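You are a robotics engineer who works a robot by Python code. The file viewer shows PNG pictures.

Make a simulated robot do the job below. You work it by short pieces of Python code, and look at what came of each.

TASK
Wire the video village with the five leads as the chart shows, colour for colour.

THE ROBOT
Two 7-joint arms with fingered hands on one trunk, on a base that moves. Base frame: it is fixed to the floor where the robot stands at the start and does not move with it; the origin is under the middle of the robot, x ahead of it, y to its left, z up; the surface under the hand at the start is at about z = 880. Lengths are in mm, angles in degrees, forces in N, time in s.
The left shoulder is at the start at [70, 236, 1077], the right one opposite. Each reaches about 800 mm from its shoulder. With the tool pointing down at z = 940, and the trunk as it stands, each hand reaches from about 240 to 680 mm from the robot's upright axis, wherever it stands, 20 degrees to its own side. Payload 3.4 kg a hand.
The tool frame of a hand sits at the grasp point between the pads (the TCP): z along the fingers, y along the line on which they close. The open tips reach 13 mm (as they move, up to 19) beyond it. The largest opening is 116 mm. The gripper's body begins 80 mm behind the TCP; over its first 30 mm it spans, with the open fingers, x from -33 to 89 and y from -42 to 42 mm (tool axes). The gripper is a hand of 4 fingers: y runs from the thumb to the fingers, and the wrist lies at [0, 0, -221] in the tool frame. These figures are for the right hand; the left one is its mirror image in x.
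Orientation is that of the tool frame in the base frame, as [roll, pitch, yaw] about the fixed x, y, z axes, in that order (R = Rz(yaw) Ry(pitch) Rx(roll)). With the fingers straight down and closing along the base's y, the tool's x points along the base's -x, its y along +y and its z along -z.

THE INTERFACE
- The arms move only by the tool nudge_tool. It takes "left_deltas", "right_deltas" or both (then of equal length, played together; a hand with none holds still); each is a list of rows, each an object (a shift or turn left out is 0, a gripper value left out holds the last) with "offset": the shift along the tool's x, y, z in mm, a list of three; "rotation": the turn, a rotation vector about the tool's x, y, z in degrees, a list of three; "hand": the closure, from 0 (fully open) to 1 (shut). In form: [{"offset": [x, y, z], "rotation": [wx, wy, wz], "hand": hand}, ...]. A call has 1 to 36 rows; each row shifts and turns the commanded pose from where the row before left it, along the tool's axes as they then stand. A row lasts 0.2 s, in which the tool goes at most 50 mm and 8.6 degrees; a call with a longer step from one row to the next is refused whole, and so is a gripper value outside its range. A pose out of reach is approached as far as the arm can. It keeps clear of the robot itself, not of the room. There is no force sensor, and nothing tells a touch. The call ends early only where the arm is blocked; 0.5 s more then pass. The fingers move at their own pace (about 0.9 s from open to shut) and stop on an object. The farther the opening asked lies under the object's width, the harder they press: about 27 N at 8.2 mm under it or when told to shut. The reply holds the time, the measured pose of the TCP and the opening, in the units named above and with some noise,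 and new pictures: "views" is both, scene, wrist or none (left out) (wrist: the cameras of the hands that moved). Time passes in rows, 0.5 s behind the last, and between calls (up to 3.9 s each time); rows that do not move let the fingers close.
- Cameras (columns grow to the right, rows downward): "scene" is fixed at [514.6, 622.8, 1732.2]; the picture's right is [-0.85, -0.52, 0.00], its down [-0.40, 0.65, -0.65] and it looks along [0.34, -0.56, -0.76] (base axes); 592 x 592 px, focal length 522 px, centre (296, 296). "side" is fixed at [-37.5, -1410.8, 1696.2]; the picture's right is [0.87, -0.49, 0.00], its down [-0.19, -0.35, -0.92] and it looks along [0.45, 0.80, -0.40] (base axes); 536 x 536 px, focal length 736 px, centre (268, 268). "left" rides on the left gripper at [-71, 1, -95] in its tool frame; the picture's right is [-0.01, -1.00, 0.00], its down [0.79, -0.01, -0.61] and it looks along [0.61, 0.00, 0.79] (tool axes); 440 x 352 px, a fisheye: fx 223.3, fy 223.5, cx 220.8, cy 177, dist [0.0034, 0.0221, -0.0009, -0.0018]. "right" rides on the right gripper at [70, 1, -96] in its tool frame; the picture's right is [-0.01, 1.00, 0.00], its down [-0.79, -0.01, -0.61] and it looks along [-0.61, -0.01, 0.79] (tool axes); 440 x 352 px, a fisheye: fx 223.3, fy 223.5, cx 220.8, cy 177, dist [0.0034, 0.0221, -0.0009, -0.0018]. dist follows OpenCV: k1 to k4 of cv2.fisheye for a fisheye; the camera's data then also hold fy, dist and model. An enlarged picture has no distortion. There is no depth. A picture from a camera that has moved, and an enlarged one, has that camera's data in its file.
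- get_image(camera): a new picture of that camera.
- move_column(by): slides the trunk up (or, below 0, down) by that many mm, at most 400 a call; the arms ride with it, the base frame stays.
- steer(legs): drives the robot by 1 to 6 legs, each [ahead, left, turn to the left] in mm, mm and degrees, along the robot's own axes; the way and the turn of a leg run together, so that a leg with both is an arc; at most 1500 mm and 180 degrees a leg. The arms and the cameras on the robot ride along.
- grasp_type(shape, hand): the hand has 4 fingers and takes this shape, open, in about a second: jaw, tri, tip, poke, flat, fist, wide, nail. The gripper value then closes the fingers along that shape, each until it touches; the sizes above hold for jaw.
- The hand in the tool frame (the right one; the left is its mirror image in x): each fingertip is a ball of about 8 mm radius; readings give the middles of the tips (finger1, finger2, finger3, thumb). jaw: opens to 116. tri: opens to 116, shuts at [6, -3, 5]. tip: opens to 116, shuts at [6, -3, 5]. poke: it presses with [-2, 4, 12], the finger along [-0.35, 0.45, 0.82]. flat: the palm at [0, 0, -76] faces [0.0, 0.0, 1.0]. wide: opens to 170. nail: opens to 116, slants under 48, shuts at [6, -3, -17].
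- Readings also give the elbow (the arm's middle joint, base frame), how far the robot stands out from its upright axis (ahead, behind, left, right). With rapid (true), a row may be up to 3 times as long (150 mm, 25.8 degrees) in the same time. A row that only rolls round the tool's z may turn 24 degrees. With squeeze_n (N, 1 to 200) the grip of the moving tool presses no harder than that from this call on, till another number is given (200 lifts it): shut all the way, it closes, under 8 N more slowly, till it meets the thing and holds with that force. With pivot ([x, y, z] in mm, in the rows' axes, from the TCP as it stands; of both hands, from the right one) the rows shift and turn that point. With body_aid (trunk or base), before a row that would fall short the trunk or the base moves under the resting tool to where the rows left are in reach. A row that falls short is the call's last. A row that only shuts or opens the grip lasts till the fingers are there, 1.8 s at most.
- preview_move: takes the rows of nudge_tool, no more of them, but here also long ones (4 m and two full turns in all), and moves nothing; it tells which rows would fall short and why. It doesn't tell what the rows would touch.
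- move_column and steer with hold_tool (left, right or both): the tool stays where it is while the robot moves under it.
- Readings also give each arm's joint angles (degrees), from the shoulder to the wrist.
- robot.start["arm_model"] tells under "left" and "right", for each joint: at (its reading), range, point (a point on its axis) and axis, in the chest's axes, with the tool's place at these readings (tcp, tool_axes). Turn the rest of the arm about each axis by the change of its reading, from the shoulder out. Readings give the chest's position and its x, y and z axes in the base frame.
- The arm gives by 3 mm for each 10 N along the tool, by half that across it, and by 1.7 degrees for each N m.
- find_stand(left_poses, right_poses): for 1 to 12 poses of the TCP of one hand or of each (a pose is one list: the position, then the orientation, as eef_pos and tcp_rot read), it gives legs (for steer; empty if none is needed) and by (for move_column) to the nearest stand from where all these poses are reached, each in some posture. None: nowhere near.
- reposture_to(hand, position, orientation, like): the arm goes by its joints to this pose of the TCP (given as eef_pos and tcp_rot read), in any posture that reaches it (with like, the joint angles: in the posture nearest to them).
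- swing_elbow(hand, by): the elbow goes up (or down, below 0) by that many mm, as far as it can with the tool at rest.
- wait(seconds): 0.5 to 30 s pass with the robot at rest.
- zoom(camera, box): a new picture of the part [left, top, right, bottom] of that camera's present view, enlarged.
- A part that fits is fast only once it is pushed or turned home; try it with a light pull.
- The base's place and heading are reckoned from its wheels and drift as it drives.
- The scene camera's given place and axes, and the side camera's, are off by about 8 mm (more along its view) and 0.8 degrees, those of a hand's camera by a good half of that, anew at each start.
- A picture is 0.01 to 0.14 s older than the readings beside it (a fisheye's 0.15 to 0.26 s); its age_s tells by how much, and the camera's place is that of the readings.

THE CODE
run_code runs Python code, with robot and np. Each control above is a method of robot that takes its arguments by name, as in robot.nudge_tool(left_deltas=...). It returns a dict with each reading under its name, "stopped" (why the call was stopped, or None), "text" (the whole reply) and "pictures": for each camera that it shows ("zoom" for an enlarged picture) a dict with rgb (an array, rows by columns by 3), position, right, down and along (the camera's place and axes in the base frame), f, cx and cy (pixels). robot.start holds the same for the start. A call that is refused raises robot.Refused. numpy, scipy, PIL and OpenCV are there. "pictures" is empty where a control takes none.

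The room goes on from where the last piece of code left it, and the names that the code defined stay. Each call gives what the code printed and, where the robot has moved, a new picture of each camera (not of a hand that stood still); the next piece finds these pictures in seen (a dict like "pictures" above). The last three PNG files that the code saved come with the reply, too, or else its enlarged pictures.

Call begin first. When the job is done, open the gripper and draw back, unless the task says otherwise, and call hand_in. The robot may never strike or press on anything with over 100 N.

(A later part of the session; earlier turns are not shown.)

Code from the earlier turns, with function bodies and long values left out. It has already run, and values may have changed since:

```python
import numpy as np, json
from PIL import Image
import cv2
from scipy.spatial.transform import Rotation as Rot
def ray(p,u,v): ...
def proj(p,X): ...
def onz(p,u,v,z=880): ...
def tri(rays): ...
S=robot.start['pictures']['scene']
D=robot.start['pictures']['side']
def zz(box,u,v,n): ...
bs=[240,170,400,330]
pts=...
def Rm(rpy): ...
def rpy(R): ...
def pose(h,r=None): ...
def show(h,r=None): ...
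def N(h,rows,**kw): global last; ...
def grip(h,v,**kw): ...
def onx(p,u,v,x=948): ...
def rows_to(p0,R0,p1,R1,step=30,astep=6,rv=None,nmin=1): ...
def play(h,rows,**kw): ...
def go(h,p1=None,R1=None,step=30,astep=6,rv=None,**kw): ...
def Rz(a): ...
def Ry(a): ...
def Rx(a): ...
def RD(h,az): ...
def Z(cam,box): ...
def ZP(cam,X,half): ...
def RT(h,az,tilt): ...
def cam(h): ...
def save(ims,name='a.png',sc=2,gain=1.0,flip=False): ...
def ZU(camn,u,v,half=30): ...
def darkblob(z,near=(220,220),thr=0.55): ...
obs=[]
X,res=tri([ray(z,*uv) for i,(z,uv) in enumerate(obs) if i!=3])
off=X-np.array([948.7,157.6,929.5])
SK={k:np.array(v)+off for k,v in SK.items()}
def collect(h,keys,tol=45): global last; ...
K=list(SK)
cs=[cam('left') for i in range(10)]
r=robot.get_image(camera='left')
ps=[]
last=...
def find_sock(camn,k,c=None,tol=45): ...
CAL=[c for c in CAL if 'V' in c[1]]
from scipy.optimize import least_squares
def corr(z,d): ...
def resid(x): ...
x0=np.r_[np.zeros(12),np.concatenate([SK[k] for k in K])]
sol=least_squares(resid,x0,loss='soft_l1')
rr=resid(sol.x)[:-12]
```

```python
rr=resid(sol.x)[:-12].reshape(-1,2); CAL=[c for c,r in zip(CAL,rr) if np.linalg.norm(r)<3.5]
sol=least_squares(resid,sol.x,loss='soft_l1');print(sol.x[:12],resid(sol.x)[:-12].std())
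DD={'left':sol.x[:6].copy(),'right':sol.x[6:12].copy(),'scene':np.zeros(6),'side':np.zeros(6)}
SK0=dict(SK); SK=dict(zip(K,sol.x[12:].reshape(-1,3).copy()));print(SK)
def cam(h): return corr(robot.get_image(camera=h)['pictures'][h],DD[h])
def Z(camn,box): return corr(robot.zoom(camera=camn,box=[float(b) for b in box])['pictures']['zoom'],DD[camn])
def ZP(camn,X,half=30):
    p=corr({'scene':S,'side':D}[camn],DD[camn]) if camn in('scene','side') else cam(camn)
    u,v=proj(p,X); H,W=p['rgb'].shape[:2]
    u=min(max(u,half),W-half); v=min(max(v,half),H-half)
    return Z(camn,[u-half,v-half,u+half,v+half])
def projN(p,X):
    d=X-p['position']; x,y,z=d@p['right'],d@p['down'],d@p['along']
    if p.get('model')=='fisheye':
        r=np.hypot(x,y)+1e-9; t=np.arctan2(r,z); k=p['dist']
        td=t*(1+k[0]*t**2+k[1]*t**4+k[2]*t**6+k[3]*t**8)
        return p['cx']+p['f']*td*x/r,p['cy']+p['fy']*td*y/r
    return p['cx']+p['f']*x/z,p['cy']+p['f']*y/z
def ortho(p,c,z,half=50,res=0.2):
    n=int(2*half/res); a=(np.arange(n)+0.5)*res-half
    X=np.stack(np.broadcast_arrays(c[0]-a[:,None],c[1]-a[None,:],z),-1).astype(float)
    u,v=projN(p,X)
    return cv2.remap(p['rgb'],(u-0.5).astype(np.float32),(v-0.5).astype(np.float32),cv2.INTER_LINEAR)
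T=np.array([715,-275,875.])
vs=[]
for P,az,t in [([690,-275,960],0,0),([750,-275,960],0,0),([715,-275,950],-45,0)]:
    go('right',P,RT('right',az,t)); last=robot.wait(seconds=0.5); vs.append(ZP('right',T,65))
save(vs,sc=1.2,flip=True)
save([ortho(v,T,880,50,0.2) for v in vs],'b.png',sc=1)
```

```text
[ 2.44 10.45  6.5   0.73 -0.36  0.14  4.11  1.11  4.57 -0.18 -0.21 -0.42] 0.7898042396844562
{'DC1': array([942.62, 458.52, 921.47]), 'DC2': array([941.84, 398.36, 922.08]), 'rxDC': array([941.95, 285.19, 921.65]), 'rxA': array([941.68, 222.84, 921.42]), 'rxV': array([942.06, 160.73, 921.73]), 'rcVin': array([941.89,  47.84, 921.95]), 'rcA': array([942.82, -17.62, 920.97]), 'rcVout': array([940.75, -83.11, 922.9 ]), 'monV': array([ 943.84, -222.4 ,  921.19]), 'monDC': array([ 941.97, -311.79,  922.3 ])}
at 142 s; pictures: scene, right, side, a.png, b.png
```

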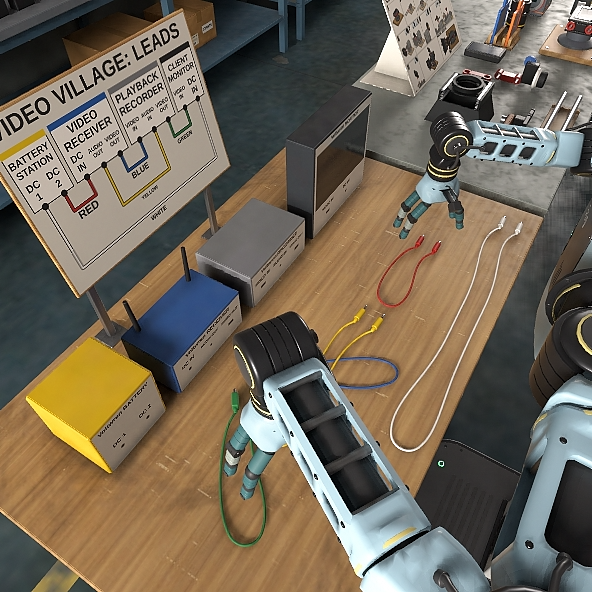

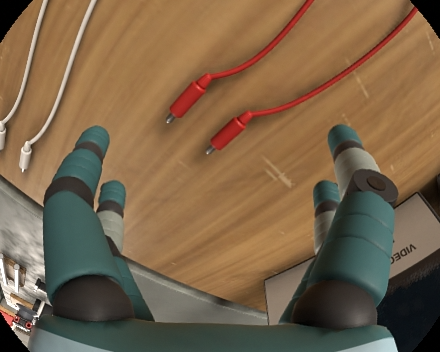

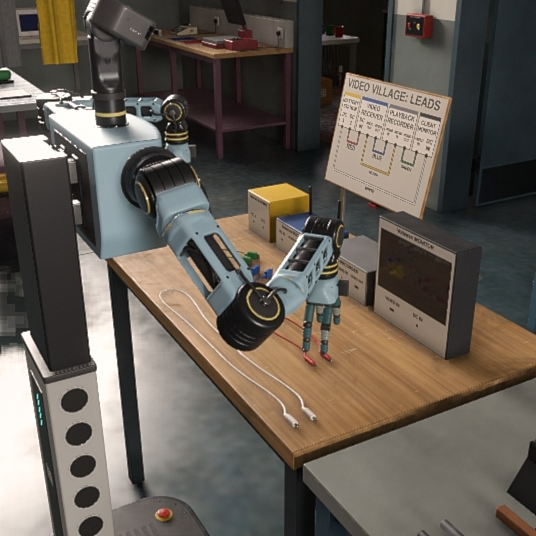

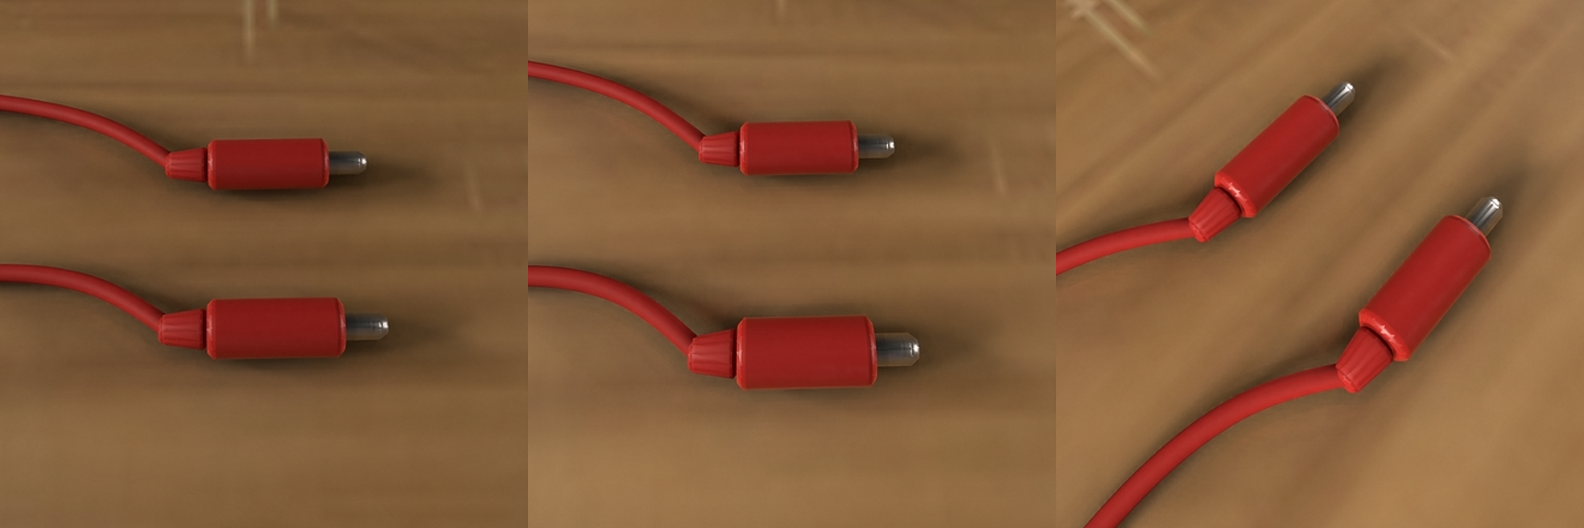

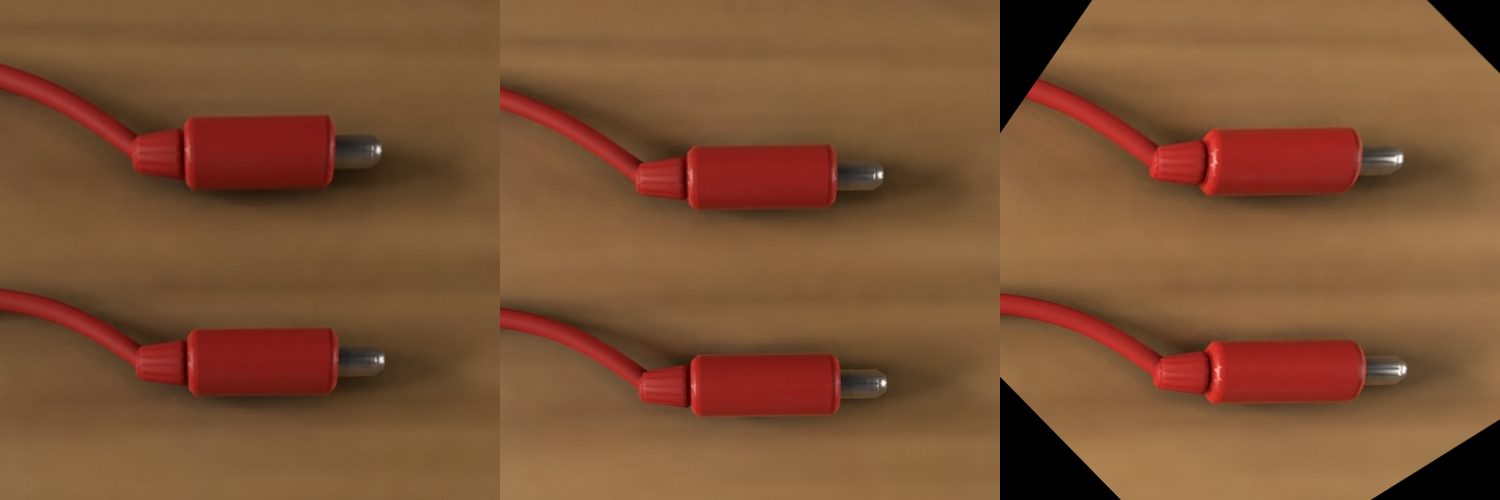

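```python
show('right')
go('right',[715,-275,980],RT('right',0,0));
for P,az,t in [([715,-290,960],90,0),([700,-275,960],170,0)]:
    go('right',P,RT('right',az,t)); last=robot.wait(seconds=0.5); vs.append(ZP('right',T,65)); show('right')
def redc(v,z):
    o=ortho(v,T,z,50,0.2).astype(float); m=((o[...,0]>1.9*o[...,1])&(o[...,0]>60)).astype(np.uint8)
    m=cv2.morphologyEx(m,cv2.MORPH_OPEN,np.ones((53,53),np.uint8))
    n,lab,st,ce=cv2.connectedComponentsWithStats(m)
    return sorted([np.array([T[0]+50-(c[1]+.5)*.2,T[1]+50-(c[0]+.5)*.2,z]) for c in ce[1:]],key=lambda p:p[0])
cs=[redc(v,884) for v in vs];print(cs)
for j in range(2):
    print(tri([(v['position'],(c[j]-v['position'])/np.linalg.norm(c[j]-v['position'])) for v,c in zip(vs,cs) if len(c)==2]))
save([ortho(v,T,884,50,0.3) for v in vs],'b.png',sc=1)
```

```text
right [716.0, -277.4, 947.0] [180.0, 0.4, 134.8] op 115.9 J [9.2, 50.7, -21.5, 120.8, -128.5, 101.9, 172.7] elb [460.1, -442.0, 1125.8] stop None
right [715.4, -291.7, 961.5] [179.8, 0.0, -90.1] op 115.9 J [21.8, 66.3, -36.5, 121.4, -115.2, 91.1, 43.1] elb [471.8, -479.4, 1190.3] stop None
right [699.6, -276.2, 957.6] [179.8, 0.1, -10.0] op 115.9 J [26.9, 68.9, -44.8, 125.3, -114.5, 88.3, -31.7] elb [478.6, -486.1, 1200.6] stop None
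[[array([ 691.05, -276.99,  884.  ]), array([ 731.96, -276.98,  884.  ])], [array([ 687.91, -277.97,  884.  ]), array([ 728.51, -277.37,  884.  ])], [array([ 690.29, -281.29,  884.  ]), array([ 731.23, -280.71,  884.  ])], [array([ 683.32, -273.52,  884.  ]), array([ 723.65, -272.79,  884.  ])], [array([ 683.22, -280.78,  884.  ]), array([ 723.91, -280.2 ,  884.  ])]]
(array([ 687.39, -278.39,  893.47]), [1.8, 0.82, 1.92, 2.54, 3.01])
(array([ 725.64, -277.85,  893.83]), [1.29, 0.85, 1.96, 2.79, 3.07])
at 152 s; pictures: scene, right, side, b.png
```

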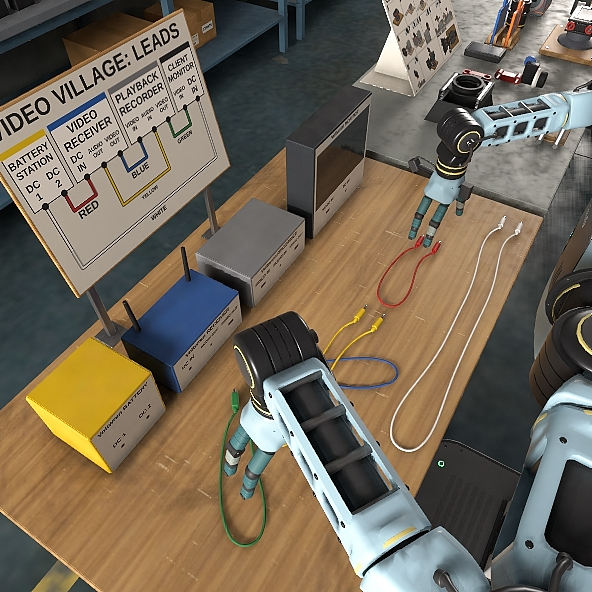

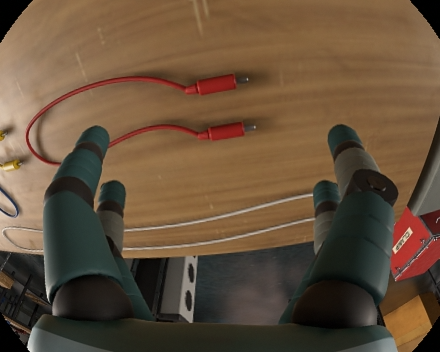

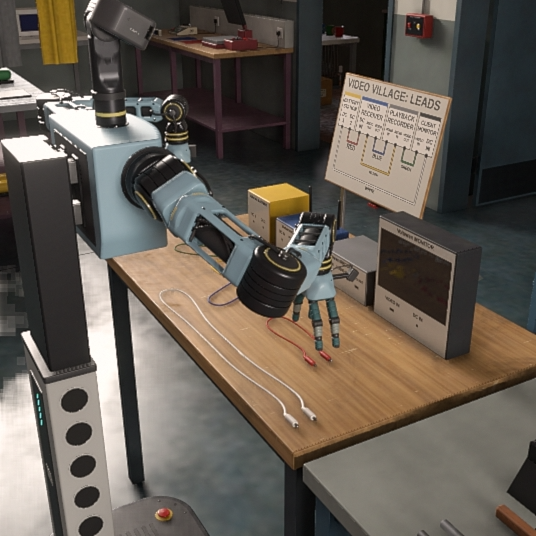

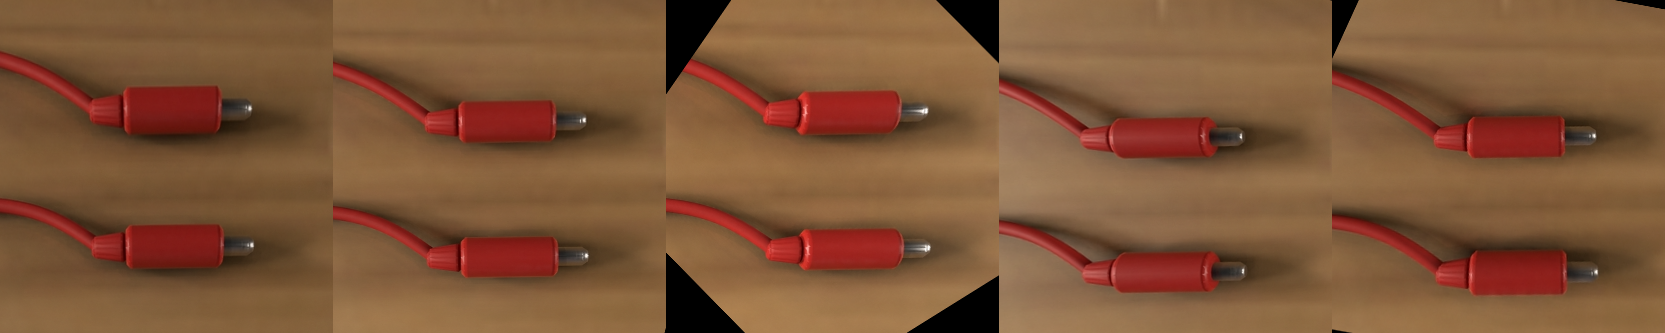

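```python
def tipsw(h):
    p,R=pose(h); return [p+R@np.array(t) for t in ([19,66,5],[-19,66,5],[-19,-66,5],[19,-66,5])]
sph=np.random.RandomState(0).randn(3000,3);sph/=np.linalg.norm(sph,axis=1)[:,None]
def outline(img,z,c,r,col,sc=1):
    u,v=projN(z,c+r*sph); hull=cv2.convexHull(np.stack([u*sc-0.5,v*sc-0.5],1).astype(np.float32)); cv2.polylines(img,[np.round(hull*16).astype(np.int32)],True,col,1,cv2.LINE_AA,4)
rowsim=[]
for h in ['right','left']:
    ims=[]
    for t in tipsw(h):
        c=cam(h);u,v=proj(c,t); z0=robot.zoom(camera=h,box=[u-30,v-30,u+30,v+30])['pictures']['zoom']
        im=np.clip(z0['rgb']*1.4,0,255).astype(np.uint8).copy()
        outline(im,z0,t,8,(255,0,0));outline(im,corr(z0,DD[h]),t,8,(0,255,0));ims.append(im)
    rowsim.append(np.hstack(ims))
Image.fromarray(np.vstack(rowsim)).save('a.png')
```

```text
at 152 s; pictures: a.png
```

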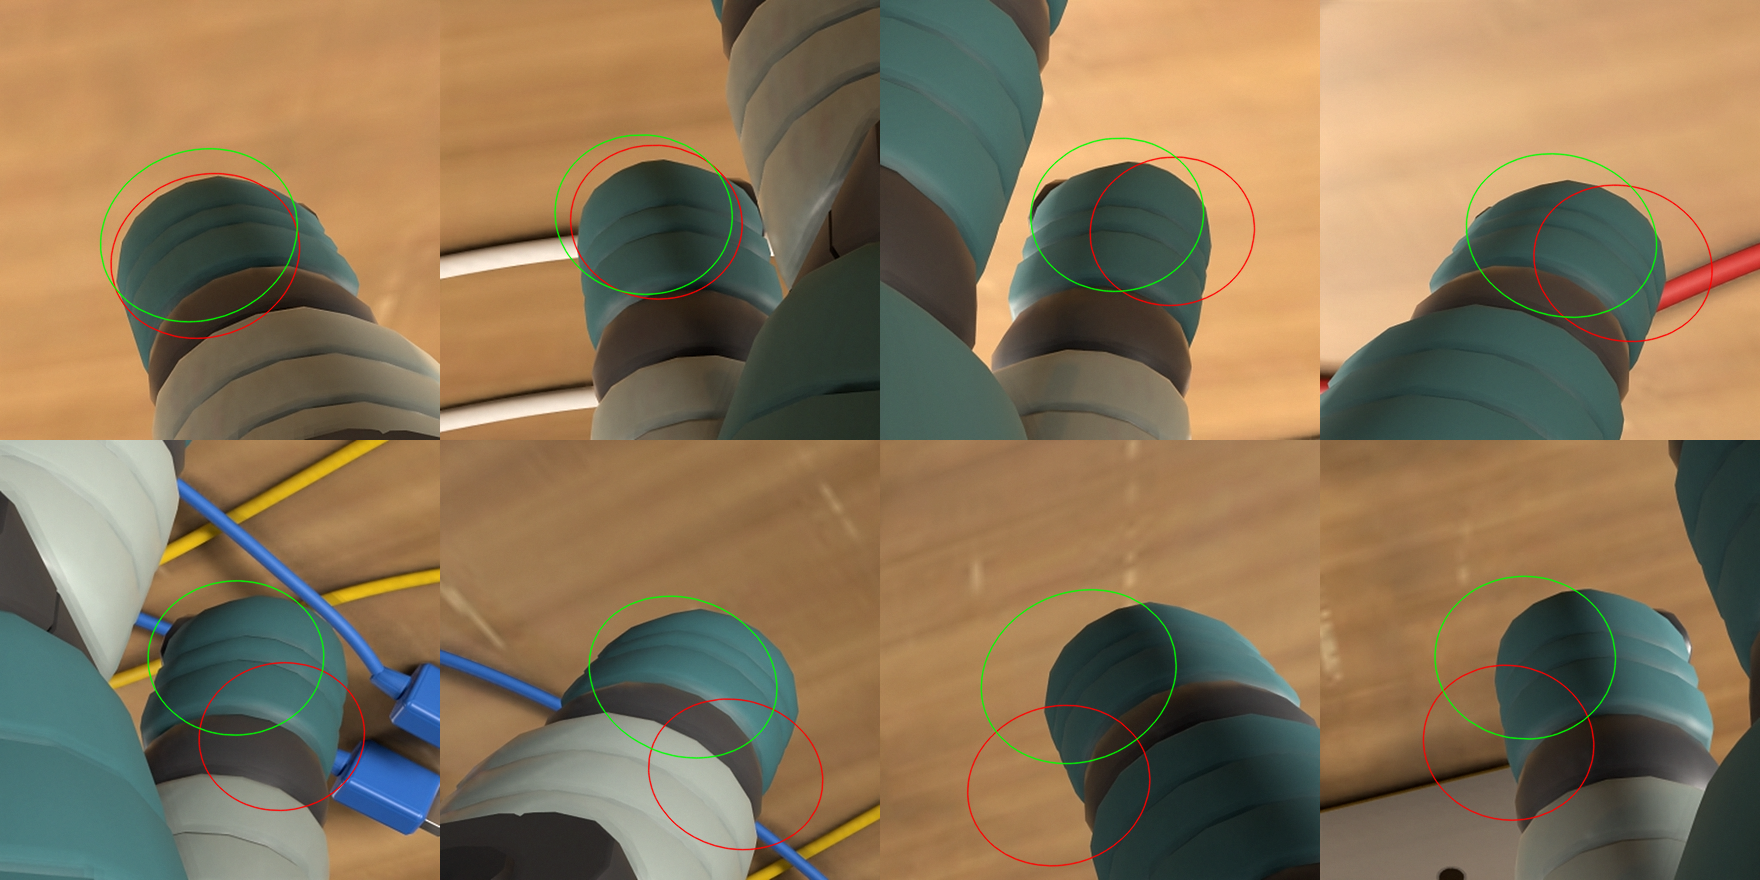

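```python
def uncorr(z,d):
    z=dict(z); B2=np.stack([z['right'],z['down'],z['along']],1); B=B2@Rot.from_rotvec(d[3:6],degrees=True).as_matrix().T
    z['position']=z['position']-B@d[:3]; z['right'],z['down'],z['along']=B.T; z.pop('rgb',None); return z
for v,c in zip(vs,cs):
    for j in range(2): CAL.append(('right','red%d'%j,uncorr(v,DD['right']),proj(v,c[j])))
shifts={'right':[(17,27),(23,25),(5,24),(7,27)],'left':[(21,16),(20,13),(64,13),(60,14)]}
TIPO=[]
for h in ['right','left']:
    p,R=pose(h)
    for t,tl,s in zip(tipsw(h),([19,66,5],[-19,66,5],[-19,-66,5],[19,-66,5]),shifts[h]):
        c=cam(h);u,v=proj(c,t); z0=robot.zoom(camera=h,box=[u-30,v-30,u+30,v+30])['pictures']['zoom']; z0.pop('rgb')
        TIPO.append((h,z0,p,R,np.array(tl,float),proj(corr(z0,DD[h]),t)+s))
go('right',[700,-300,1050],RT('right',90,0));go('right',[680,-340,1060],RT('right',20,0));show('right')
TY=np.array([730,0,890.]); vy=[]
go('left',[720,150,1050],RT('left',-30,0))
for P,az,t in [([700,0,965],0,0),([730,10,955],-50,0),([730,10,965],-95,0),([730,0,960],-140,0),([730,0,965],-185,0)]:
    go('left',P,RT('left',az,t)); last=robot.wait(seconds=0.5); vy.append(ZP('left',TY,65)); show('left')
save([ortho(v,TY,890,50,0.3) for v in vy],'b.png',sc=1)
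```

```text
right [680.1, -341.7, 1059.5] [180.0, 0.1, -160.2] op 115.9 J [23.5, 94.1, -28.4, 131.0, -90.4, 83.8, 109.4] elb [425.3, -510.8, 1314.7] stop None
left [700.1, 0.1, 963.7] [180.0, 0.1, 0.1] op 115.9 J [58.2, 19.4, -79.5, 107.1, -118.9, 97.4, 172.9] elb [635.4, 299.7, 1160.5] stop None
left [729.8, 11.8, 954.8] [179.7, -0.1, -50.2] op 115.9 J [64.2, 20.9, -84.3, 101.7, -114.1, 90.7, 119.2] elb [646.1, 308.8, 1180.5] stop None
left [729.4, 8.6, 965.3] [179.6, 0.3, -95.0] op 115.9 J [69.3, 20.5, -87.9, 101.8, -109.9, 89.1, 76.3] elb [652.3, 304.8, 1201.8] stop None
left [730.7, 1.0, 960.8] [-179.8, 0.1, -140.0] op 115.9 J [72.5, 19.0, -92.0, 100.6, -108.1, 85.4, 32.8] elb [664.7, 299.4, 1215.4] stop None
left [729.7, -0.1, 963.7] [179.8, -0.1, 175.2] op 115.9 J [75.9, 18.6, -94.9, 100.5, -105.0, 83.3, -11.5] elb [663.6, 296.9, 1229.4] stop None
at 173 s; pictures: scene, right, left, side, b.png
```

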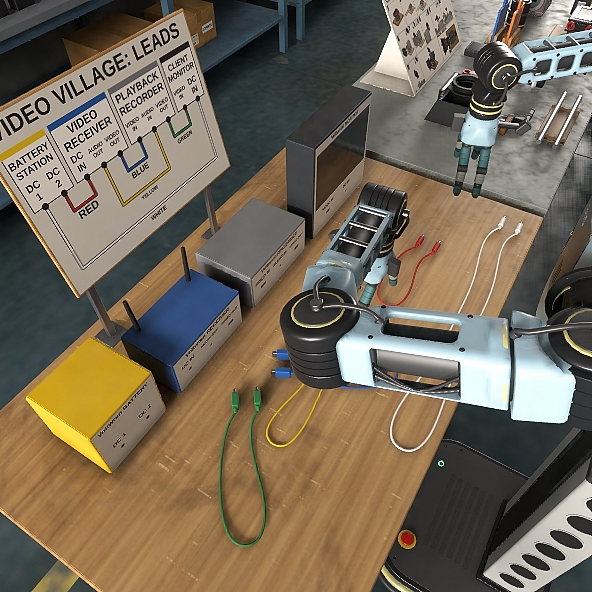

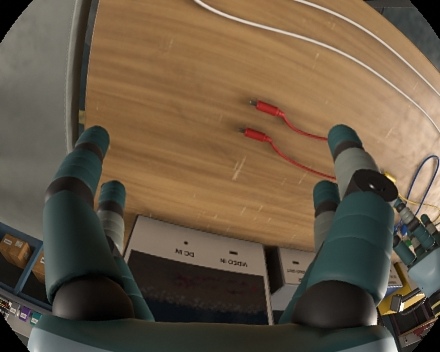

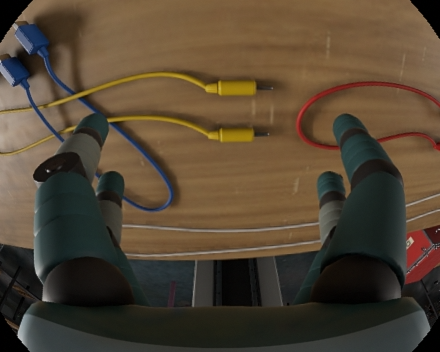

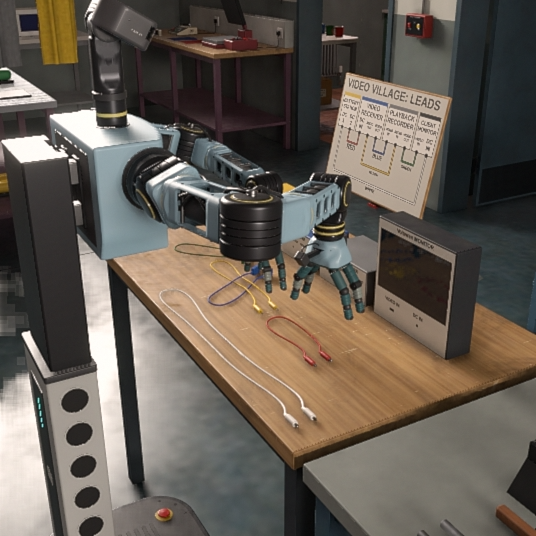

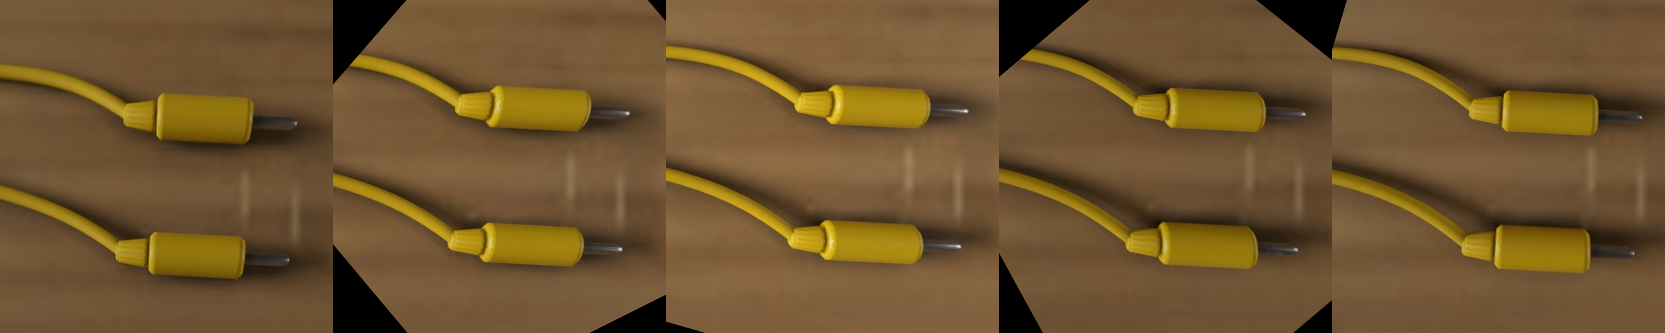

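```python
def cmask(o,col):
    hsv=cv2.cvtColor(o,cv2.COLOR_RGB2HSV).astype(int);H,Sa,V=hsv[...,0],hsv[...,1],hsv[...,2]
    if col=='red': return ((H<7)|(H>172))&(Sa>130)&(V>45)
    if col=='yellow': return (H>19)&(H<34)&(Sa>165)&(V>60)
    if col=='green': return (H>45)&(H<80)&(Sa>90)&(V>25)
    if col=='blue': return (H>100)&(H<125)&(Sa>100)&(V>35)
    if col=='white': return (Sa<65)&(V>115)
def bodies(v,Tc,z,col,half=50,k=45):
    o=ortho(v,Tc,z,half,0.2); m=cmask(o,col).astype(np.uint8)
    m=cv2.morphologyEx(m,cv2.MORPH_CLOSE,np.ones((5,5),np.uint8))
    m=cv2.morphologyEx(m,cv2.MORPH_OPEN,cv2.getStructuringElement(cv2.MORPH_ELLIPSE,(k,k)))
    n,lab,st,ce=cv2.connectedComponentsWithStats(m); out=[]
    for i in range(1,n):
        yy,xx=np.nonzero(lab==i); P=np.stack([Tc[0]+half-(yy+.5)*.2,Tc[1]+half-(xx+.5)*.2],1)
        w,V=np.linalg.eigh(np.cov(P.T)); out.append((np.r_[P.mean(0),z],np.degrees(np.arctan2(V[1,1],V[0,1]))%180,np.sqrt(12*w[::-1])))
    return sorted(out,key=lambda t:t[0][0])
for v in vy:
    b=bodies(v,TY,890,'yellow',k=53);print(b)
    if len(b)==2:
        for j in range(2): CAL.append(('left','yel%d'%j,uncorr(v,DD['left']),proj(v,b[j][0])))
K2=K+['red0','red1','yel0','yel1']
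P0=dict(SK,red0=[687,-278,890],red1=[726,-278,890],yel0=[706,-8,890],yel1=[746,-8,890])
def resid(x):
    dd={'left':x[:6],'right':x[6:12]}; P=dict(zip(K2,x[15:].reshape(-1,3))); r=[]
    for h,k,z,uv in CAL:
        z2=corr(z,dd[h]); r+=list((proj(z2,P[k])-uv)*np.linalg.norm(P[k]-z2['position'])/z['f'])
    for h,z,p,R,tl,uv in TIPO:
        t=tl+[0,np.sign(tl[1])*x[12],x[13]]; X=p+R@t
        z2=corr(z,dd[h]); r+=list((proj(z2,X)-uv)*np.linalg.norm(X-z2['position'])/z['f']*2)
    r+=list(x[:15]/np.array([4,4,7,.5,.5,.5]*2+[1,1,1])*0.7)
    Q=np.array([P[k] for k in K]); r+=list((Q[:,2]-Q[:,2].mean())*1)
    return np.array(r)
x0=np.r_[DD['left'],DD['right'],0,0,0,np.concatenate([P0[k] for k in K2])]
sol=least_squares(resid,x0,loss='soft_l1')
print(sol.x[:15]);PP=dict(zip(K2,sol.x[15:].reshape(-1,3)));print(PP);rr=resid(sol.x)[:-25];print(rr.std());print(np.round(rr.reshape(-1,2),1).tolist())
```

```text
[(array([703.42,  -9.66, 890.  ]), np.float64(87.21064976109147), array([26.18, 12.18])), (array([744.52, -11.98, 890.  ]), np.float64(87.5302041406201), array([26.27, 13.25]))]
[(array([706.45, -11.07, 890.  ]), np.float64(86.81661723934067), array([24.94, 11.41])), (array([747.38, -13.68, 890.  ]), np.float64(87.53112720444868), array([25.7 , 11.91]))]
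[(array([707.17, -13.3 , 890.  ]), np.float64(86.90439023908111), array([24.52, 11.4 ])), (array([747.8, -15.5, 890. ]), np.float64(86.99138767756406), array([24.56, 11.34]))]
[(array([706.08, -14.11, 890.  ]), np.float64(86.68025503721215), array([25.61, 12.05])), (array([746.83, -16.1 , 890.  ]), np.float64(86.90811466127045), array([24.92, 11.42]))]
[(array([705.02, -13.67, 890.  ]), np.float64(87.03758196001739), array([25.62, 12.47])), (array([745.87, -16.2 , 890.  ]), np.float64(87.12701014255707), array([25.95, 11.61]))]
[-1.95  8.53  7.96  0.41  0.03  0.3   2.55 -0.97  4.67 -0.19 -0.27 -0.34
  0.4  -0.73  0.  ]
{'DC1': array([942.5 , 455.37, 920.5 ]), 'DC2': array([942.19, 395.51, 920.84]), 'rxDC': array([942.2 , 282.31, 920.42]), 'rxA': array([941.16, 220.1 , 920.57]), 'rxV': array([941.85, 158.14, 920.53]), 'rcVin': array([941.36,  45.08, 920.51]), 'rcA': array([942.11, -19.9 , 919.59]), 'rcVout': array([939.6 , -84.74, 921.31]), 'monV': array([ 941.91, -224.44,  920.23]), 'monDC': array([ 940.97, -313.9 ,  920.47]), 'red0': array([ 686.72, -279.  ,  889.39]), 'red1': array([ 725.91, -278.57,  889.42]), 'yel0': array([704.14, -12.52, 888.18]), 'yel1': array([744.98, -14.66, 888.46])}
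0.8895317399603131
[[1.2, -0.2], [-1.5, -1.1], [0.0, 0.4], [-0.2, 0.2], [0.1, -0.7], [0.0, -1.3], [-0.2, 1.0], [-0.9, 0.8], [1.2, 0.2], [0.7, -0.2], [-0.5, 0.2], [-0.6, 0.0], [-1.3, -0.3], [-1.1, 0.1], [0.1, -0.8], [0.5, -0.7], [0.1, 0.2], [0.2, 0.2], [-0.3, -0.3], [-0.1, -0.6], [0.1, -0.1], [0.2, -0.6], [0.8, -0.4], [1.2, 1.1], [0.9, 0.4], [0.4, 1.6], [1.1, 1.4], [0.7, -0.1], [1.0, -0.5], [0.1, 0.3], [0.1, -0.2], [0.4, -0.8], [0.9, 0.2], [0.0, 0.3], [-0.1, 0.2], [-1.1, -1.3], [-1.2, -0.5], [1.1, 0.7], [1.8, 1.0], [-0.4, 0.2], [-0.6, 0.0], [1.7, -0.2], [0.7, 0.1], [0.6, 0.0], [0.6, -0.3], [1.4, 0.2], [-1.9, -0.9], [-1.8, -1.2], [-1.2, 3.4], [-0.2, 1.8], [-0.5, 2.1], [0.2, 2.5], [-0.2, -0.3], [0.1, 0.2], [-0.4, -0.2], [-0.0, -0.5], [-0.7, -0.2], [-2.1, -1.0], [-0.7, -0.1], [-0.2, -0.2], [0.4, 0.8], [0.2, 0.8], [-0.5, -0.4], [-0.5, -0.2], [-0.6, -0.6], [-1.2, -0.7], [-0.6, 1.6], [-0.5, 1.8], [0.2, 0.5], [0.3, 0.3], [0.3, -0.6], [0.6, -0.8], [-0.1, -0.7], [0.2, -0.7], [0.6, 0.2], [0.9, 0.3], [2.0, 0.6], [1.8, 0.9], [2.1, -0.7], [0.3, -0.1], [1.0, 0.3], [0.3, -0.5], [-0.9, 0.5], [-1.4, -0.2], [-2.3, -0.3], [-2.5, 0.3]]
at 173 s; pictures: none, as the robot has not moved
```

```python
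DD['left']=sol.x[:6].copy();DD['right']=sol.x[6:12].copy()
SK={k:np.array([941.6,PP[k][1],920.5]) for k in K}
FO=[]
for k,(a,b) in pts.items(): FO+=[('scene',SK[k],np.array(a)),('side',SK[k],np.array(b))]
b9=[340,225,450,335]; b10=[240,330,350,440]
FO+=[('scene',PP['red1'],np.array(zz(b9,430,87,592))),('scene',PP['red0'],np.array(zz(b9,519,119,592))),('scene',PP['yel1'],np.array(zz(b9,107,480,592))),('scene',PP['yel0'],np.array(zz(b9,202,530,592)))]
FO+=[('side',PP['red1'],np.array(zz(b10,417,127,536))),('side',PP['red0'],np.array(zz(b10,341,151,536))),('side',PP['yel1'],np.array(zz(bs,112,455,536))),('side',PP['yel0'],np.array(zz(bs,61,467,536)))]
for n_,p0 in (('scene',S),('side',D)):
    f=lambda d:np.r_[np.concatenate([(proj(corr(p0,d),X)-uv)*np.linalg.norm(X-p0['position'])/p0['f'] for c_,X,uv in FO if c_==n_]),d/np.array([8,8,16,.8,.8,.8])]
    s=least_squares(f,np.zeros(6));DD[n_]=s.x;print(n_,s.x,np.round(f(s.x)[:-6],1))
go('left',[700,100,1020],RT('left',-100,0));go('left',[620,330,960],RT('left',-20,0))
grip('left',0.75)
go('left',[620,330,908]);show('left')
for i in range(10):
    N('left',[{'offset':[0,0,2]}]);print(i,last['left_eef_pos'],last['left_tcp_rot'],[t[2] for t in last['left_fingertips']],last['left_opening'],last['trunk travel left (down, up)'])
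N('left',[{'offset':[0,0,-10]}]);print(last['left_eef_pos'])
```

```text
scene [ 5.28 -3.23  4.51 -0.61 -0.03 -0.22] [-0.1 -0.1 -0.3  0.1 -0.1 -0.1 -0.  -0.4  0.1 -0.2  0.2  0.3  0.1 -0.
  0.  -0.2  0.1  0.6  0.1 -0.7 -1.1 -0.   0.7  0.4  0.5  0.2]
side [ 3.56 -6.03 -6.81 -0.44 -0.34  0.43] [ 0.1 -0.1 -0.4  0.1 -0.  -0.2  0.2 -0.2  0.1  0.6  0.3  0.5  0.4 -0.
  0.2 -0.1 -0.2  0.3  0.2 -0.4  0.6 -0.5 -0.8  0.  -0.6  0. ]
left [620.3, 329.7, 908.7] [-179.9, 0.4, -20.0] op 27.9 J [54.5, 90.7, -91.9, 132.4, -116.8, 63.3, 118.2] elb [424.2, 510.7, 1278.2] stop None
0 [621.8, 329.3, 906.6] [-179.9, 0.4, -19.9] [5.5, 4.5, 5.6, 4.3] 27.9 [-804.0, 136.0]
1 [622.6, 329.8, 904.1] [-179.9, 0.4, -19.9] [5.5, 4.5, 5.6, 4.3] 27.9 [-804.0, 136.0]
2 [621.2, 329.6, 902.7] [-179.9, 0.4, -19.9] [5.5, 4.5, 5.6, 4.3] 27.9 [-804.0, 136.0]
3 [621.1, 329.4, 898.2] [-179.9, 0.4, -20.0] [5.5, 4.5, 5.6, 4.3] 27.9 [-804.0, 136.0]
4 [621.0, 330.3, 898.3] [-179.9, 0.4, -20.0] [5.5, 4.5, 5.6, 4.3] 27.9 [-804.0, 136.0]
5 [621.3, 330.2, 895.3] [-179.9, 0.4, -20.0] [5.5, 4.5, 5.6, 4.3] 27.9 [-804.0, 136.0]
6 [621.8, 329.7, 893.8] [-179.9, 0.4, -19.9] [5.5, 4.5, 5.6, 4.3] 27.9 [-804.0, 136.0]
7 [621.7, 329.5, 893.6] [-179.9, 0.2, -20.0] [5.5, 4.5, 3.9, 4.3] 27.9 [-804.0, 136.0]
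8 [620.5, 330.0, 893.6] [179.9, 0.5, -20.0] [5.5, 3.9, 4.0, 4.3] 29.7 [-804.0, 136.0]
9 [620.4, 329.9, 893.5] [-179.9, 0.3, -19.9] [5.5, 3.9, 4.0, 4.3] 29.7 [-804.0, 136.0]
[620.7, 330.7, 897.2]
at 191 s; pictures: scene, left, side
```

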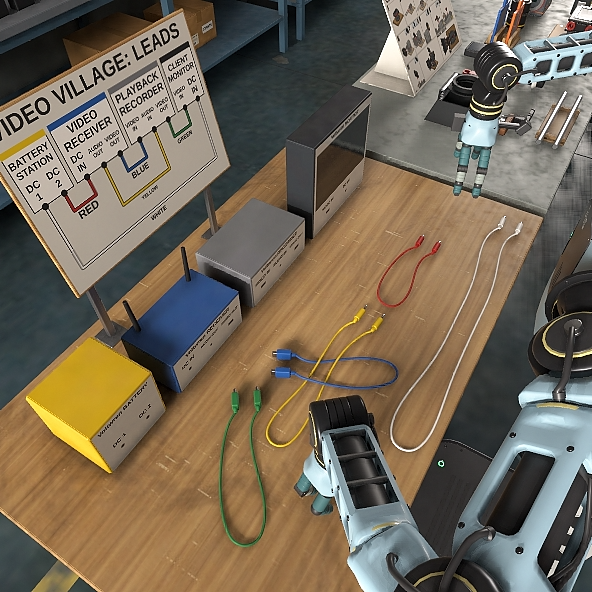

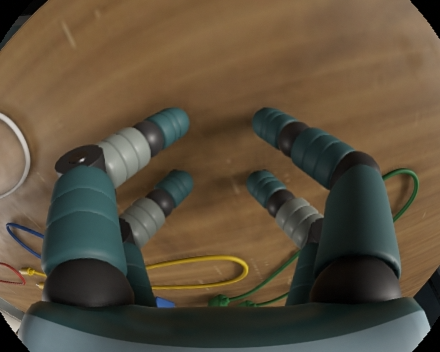

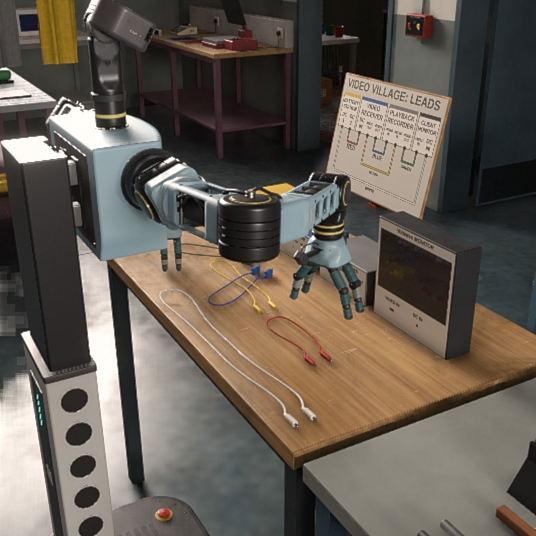

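```python
TZ=881.0
go('left',[640,330,980]);
TG=np.array([835,262,891.]); vg=[]
grip('left',0.0)
for P,az,t in [([800,300,975],-55,0),([850,275,965],-55,0),([850,262,965],-145,0),([850,250,975],25,0)]:
    go('left',P,RT('left',az,t),rv=None); last=robot.wait(seconds=0.5); vg.append(ZP('left',TG,65)); show('left')
save(vg,sc=1,flip=True,gain=1.5)
save([ortho(v,TG,902,50,0.22) for v in vg],'b.png',sc=1,gain=1.5)
```

```text
left [800.3, 302.3, 975.7] [179.9, 0.0, -54.9] op 115.9 J [71.5, 63.2, -84.3, 101.4, -100.3, 81.0, 73.7] elb [550.5, 466.4, 1252.1] stop None
left [849.6, 273.7, 965.0] [-179.7, -0.2, -55.0] op 115.9 J [71.9, 51.5, -84.1, 88.4, -101.3, 81.0, 72.2] elb [588.1, 433.3, 1238.7] stop None
left [850.4, 262.6, 965.7] [180.0, 0.2, -145.1] op 115.9 J [74.4, 50.0, -87.7, 88.1, -100.0, 80.0, -16.3] elb [598.7, 429.5, 1246.6] stop None
left [848.6, 250.7, 974.5] [179.9, 0.5, 25.1] op 115.9 J [68.7, 48.4, -78.3, 88.8, -103.6, 85.4, 154.5] elb [595.6, 420.1, 1226.4] stop None
at 208 s; pictures: scene, left, side, a.png, b.png
```

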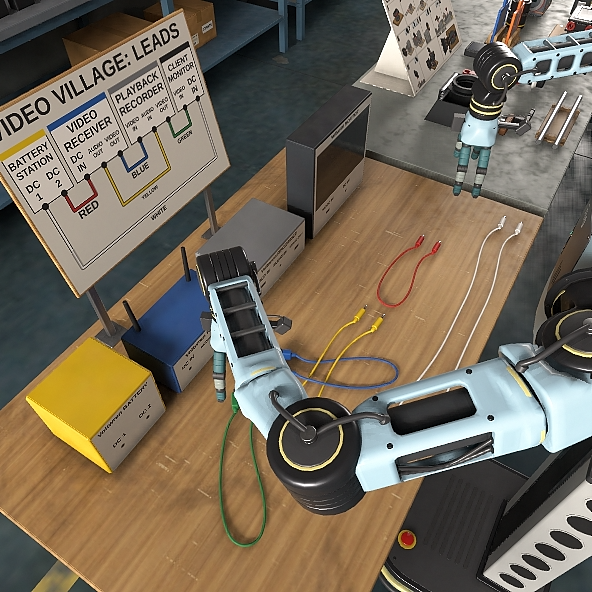

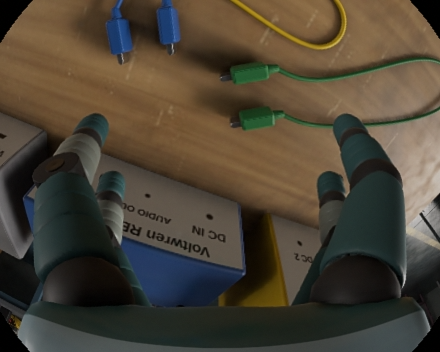

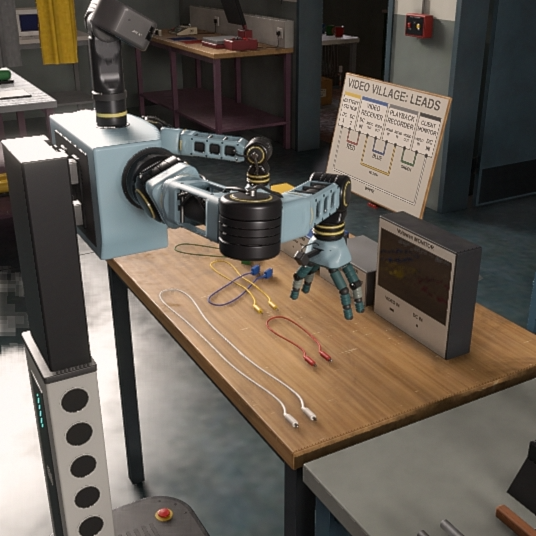

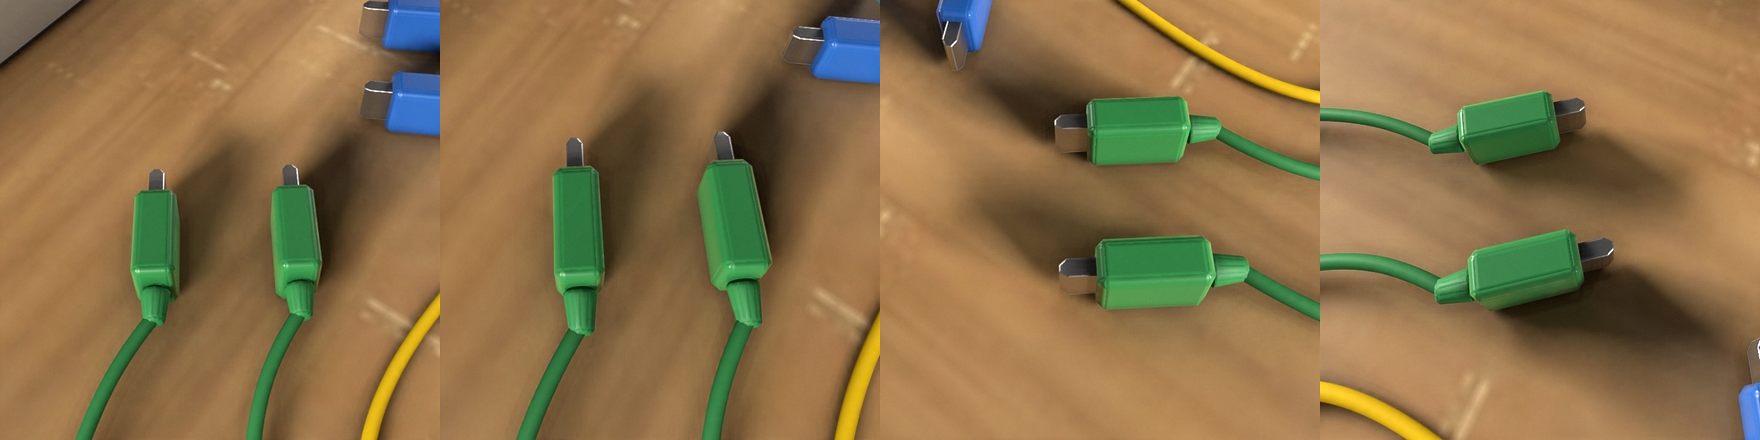

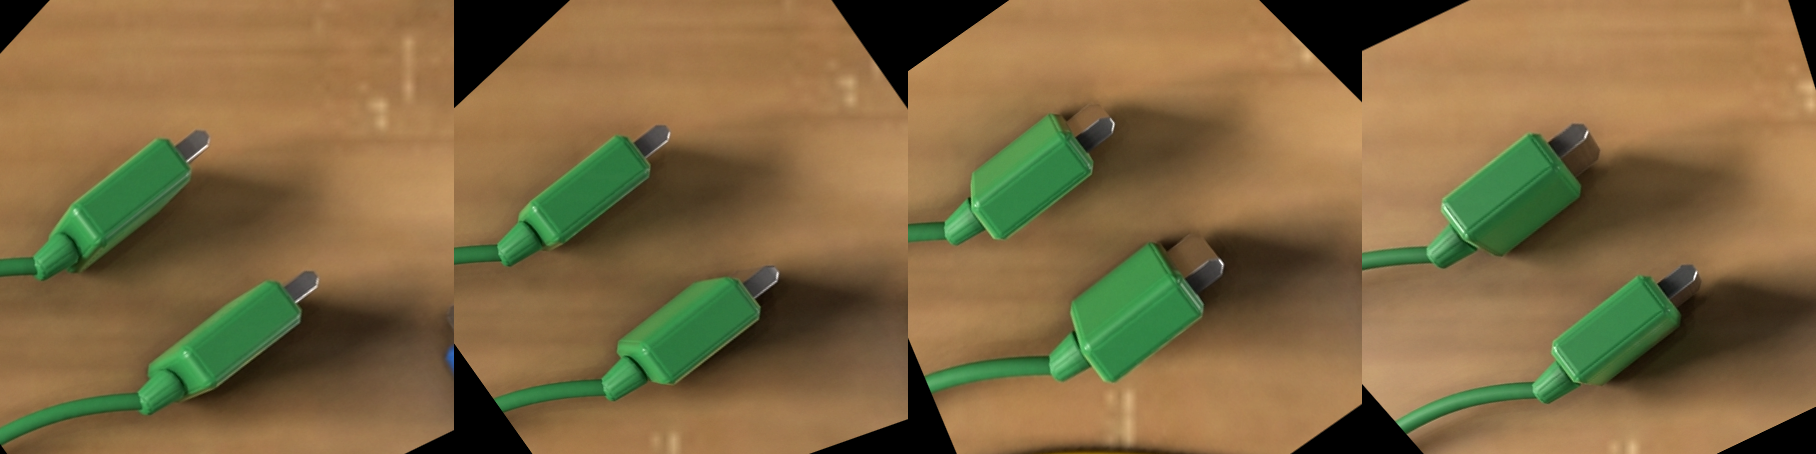

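```python
FX={'left':19.,'right':-19.}
def tcp_for(h,pt,R): return np.array(pt,float)-R@np.array([FX[h],0,4.5])   # pt: middle of the front pair of tips
def fp(h):
    p,R=pose(h); return p+R@np.array([FX[h],0,4.5])
def gof(h,pt,R,**kw): return go(h,tcp_for(h,pt,R),R,**kw)
def hv(mm): return 1-mm/116.
def dirv(az): return np.array([np.cos(np.radians(az)),np.sin(np.radians(az)),0])
G2=np.array([811.7,258.5,TZ+10.5]); g=G2-2*dirv(-50)
gof('left',g+[0,0,70],RD('left',-50)); grip('left',hv(23))
gof('left',g+[0,0,32],RD('left',-50));show('left');print(fp('left'))
def mark(z,pts_,col=(255,0,255),gain=1.3):
    im=np.clip(z['rgb']*gain,0,255).astype(np.uint8).copy()
    for X in pts_:
        u,v=proj(z,X); cv2.drawMarker(im,(int(round(u-.5)),int(round(v-.5))),col,cv2.MARKER_CROSS,9,1)
    return im
z=ZP('left',G2,45); top=np.r_[G2[:2],902]
save([mark(z,[top,top+14*dirv(-50),top-14*dirv(-50)])],sc=2,flip=True)
```

```text
left [796.7, 274.0, 927.1] [-179.8, 0.0, -50.2] op 22.4 J [64.0, 57.9, -83.8, 99.4, -106.5, 76.5, 82.5] elb [559.7, 453.3, 1227.1] stop None
[808.87 259.41 922.6 ]
at 214 s; pictures: scene, left, side, a.png
```

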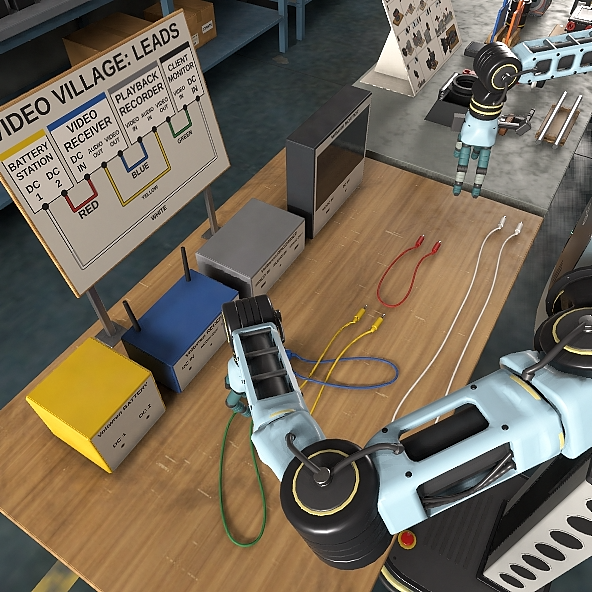

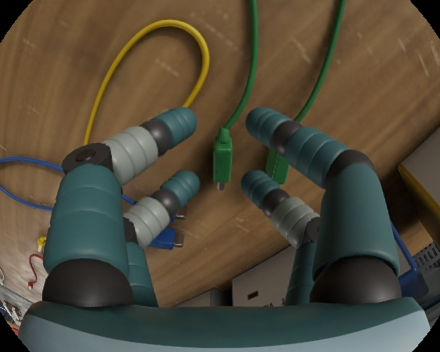

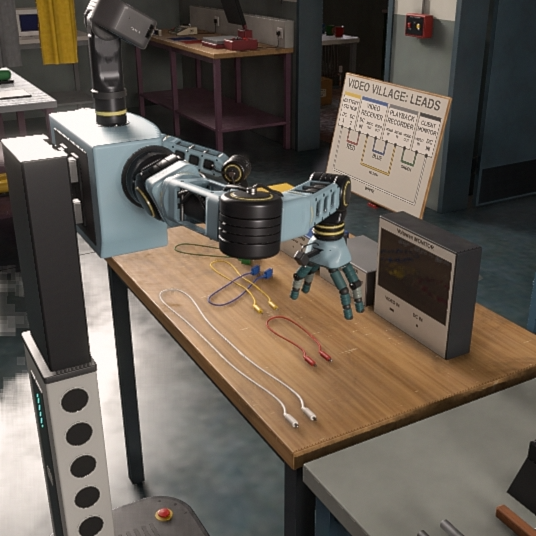

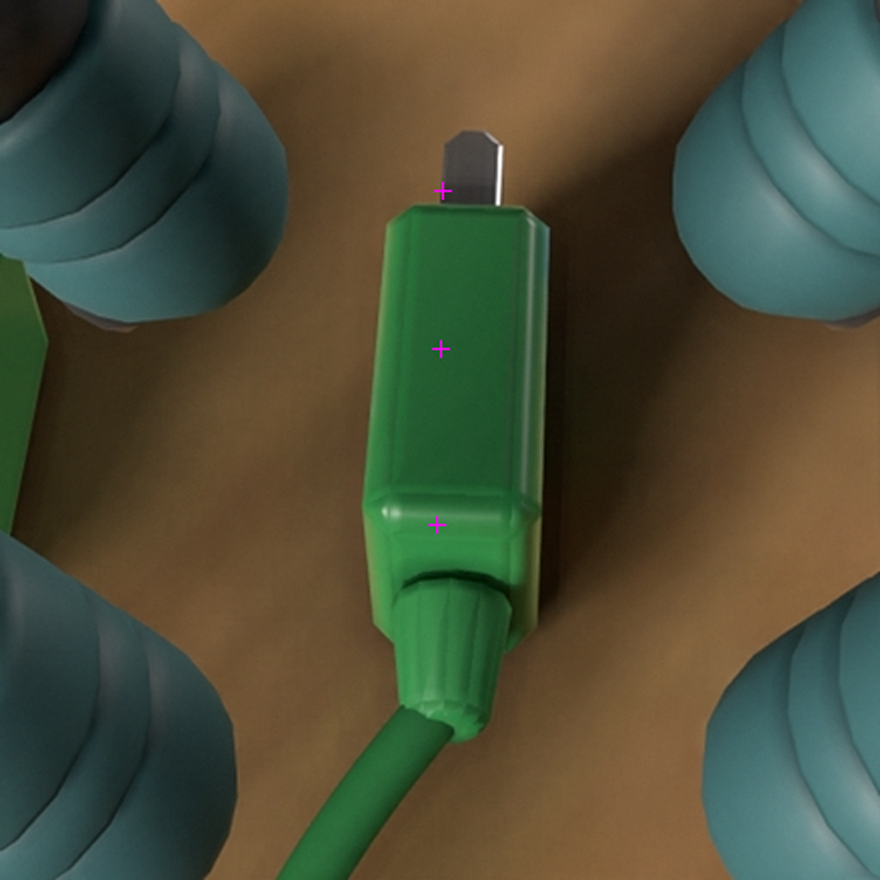

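```python
g=g+0.8*dirv(-140)
gof('left',g,RD('left',-50),step=8);print(fp('left'))
z0=ZP('left',g-10*dirv(-50),55)
grip('left',1.0,squeeze_n=20);print(last['left_opening'],last['left_fingertips'])
z1=ZP('left',g-10*dirv(-50),55)
N('left',[{'offset':[0,0,-10]}]*3+[{'offset':[0,0,-20]}]*4);print(last['left_opening'],last['left_fingertips'])
z2=ZP('left',fp('left')-10*dirv(-50),55)
save([z0,z1,z2],sc=1.2,flip=True,gain=1.3)
save([ZP('scene',fp('left')-[0,0,50],80),ZP('side',fp('left')-[0,0,50],50)],'b.png',sc=1.2)
```

```text
[809.86 259.58 893.23]
0.0 [[-19.5, 8.3, 6.8], [18.6, 14.4, 3.4], [18.9, -9.1, 4.1], [-19.0, -2.9, 4.2]]
0.0 [[-18.6, 6.2, 5.8], [19.1, 12.9, 4.6], [18.9, -9.1, 4.1], [-19.4, -2.0, 4.9]]
at 223 s; pictures: scene, left, side, a.png, b.png
```

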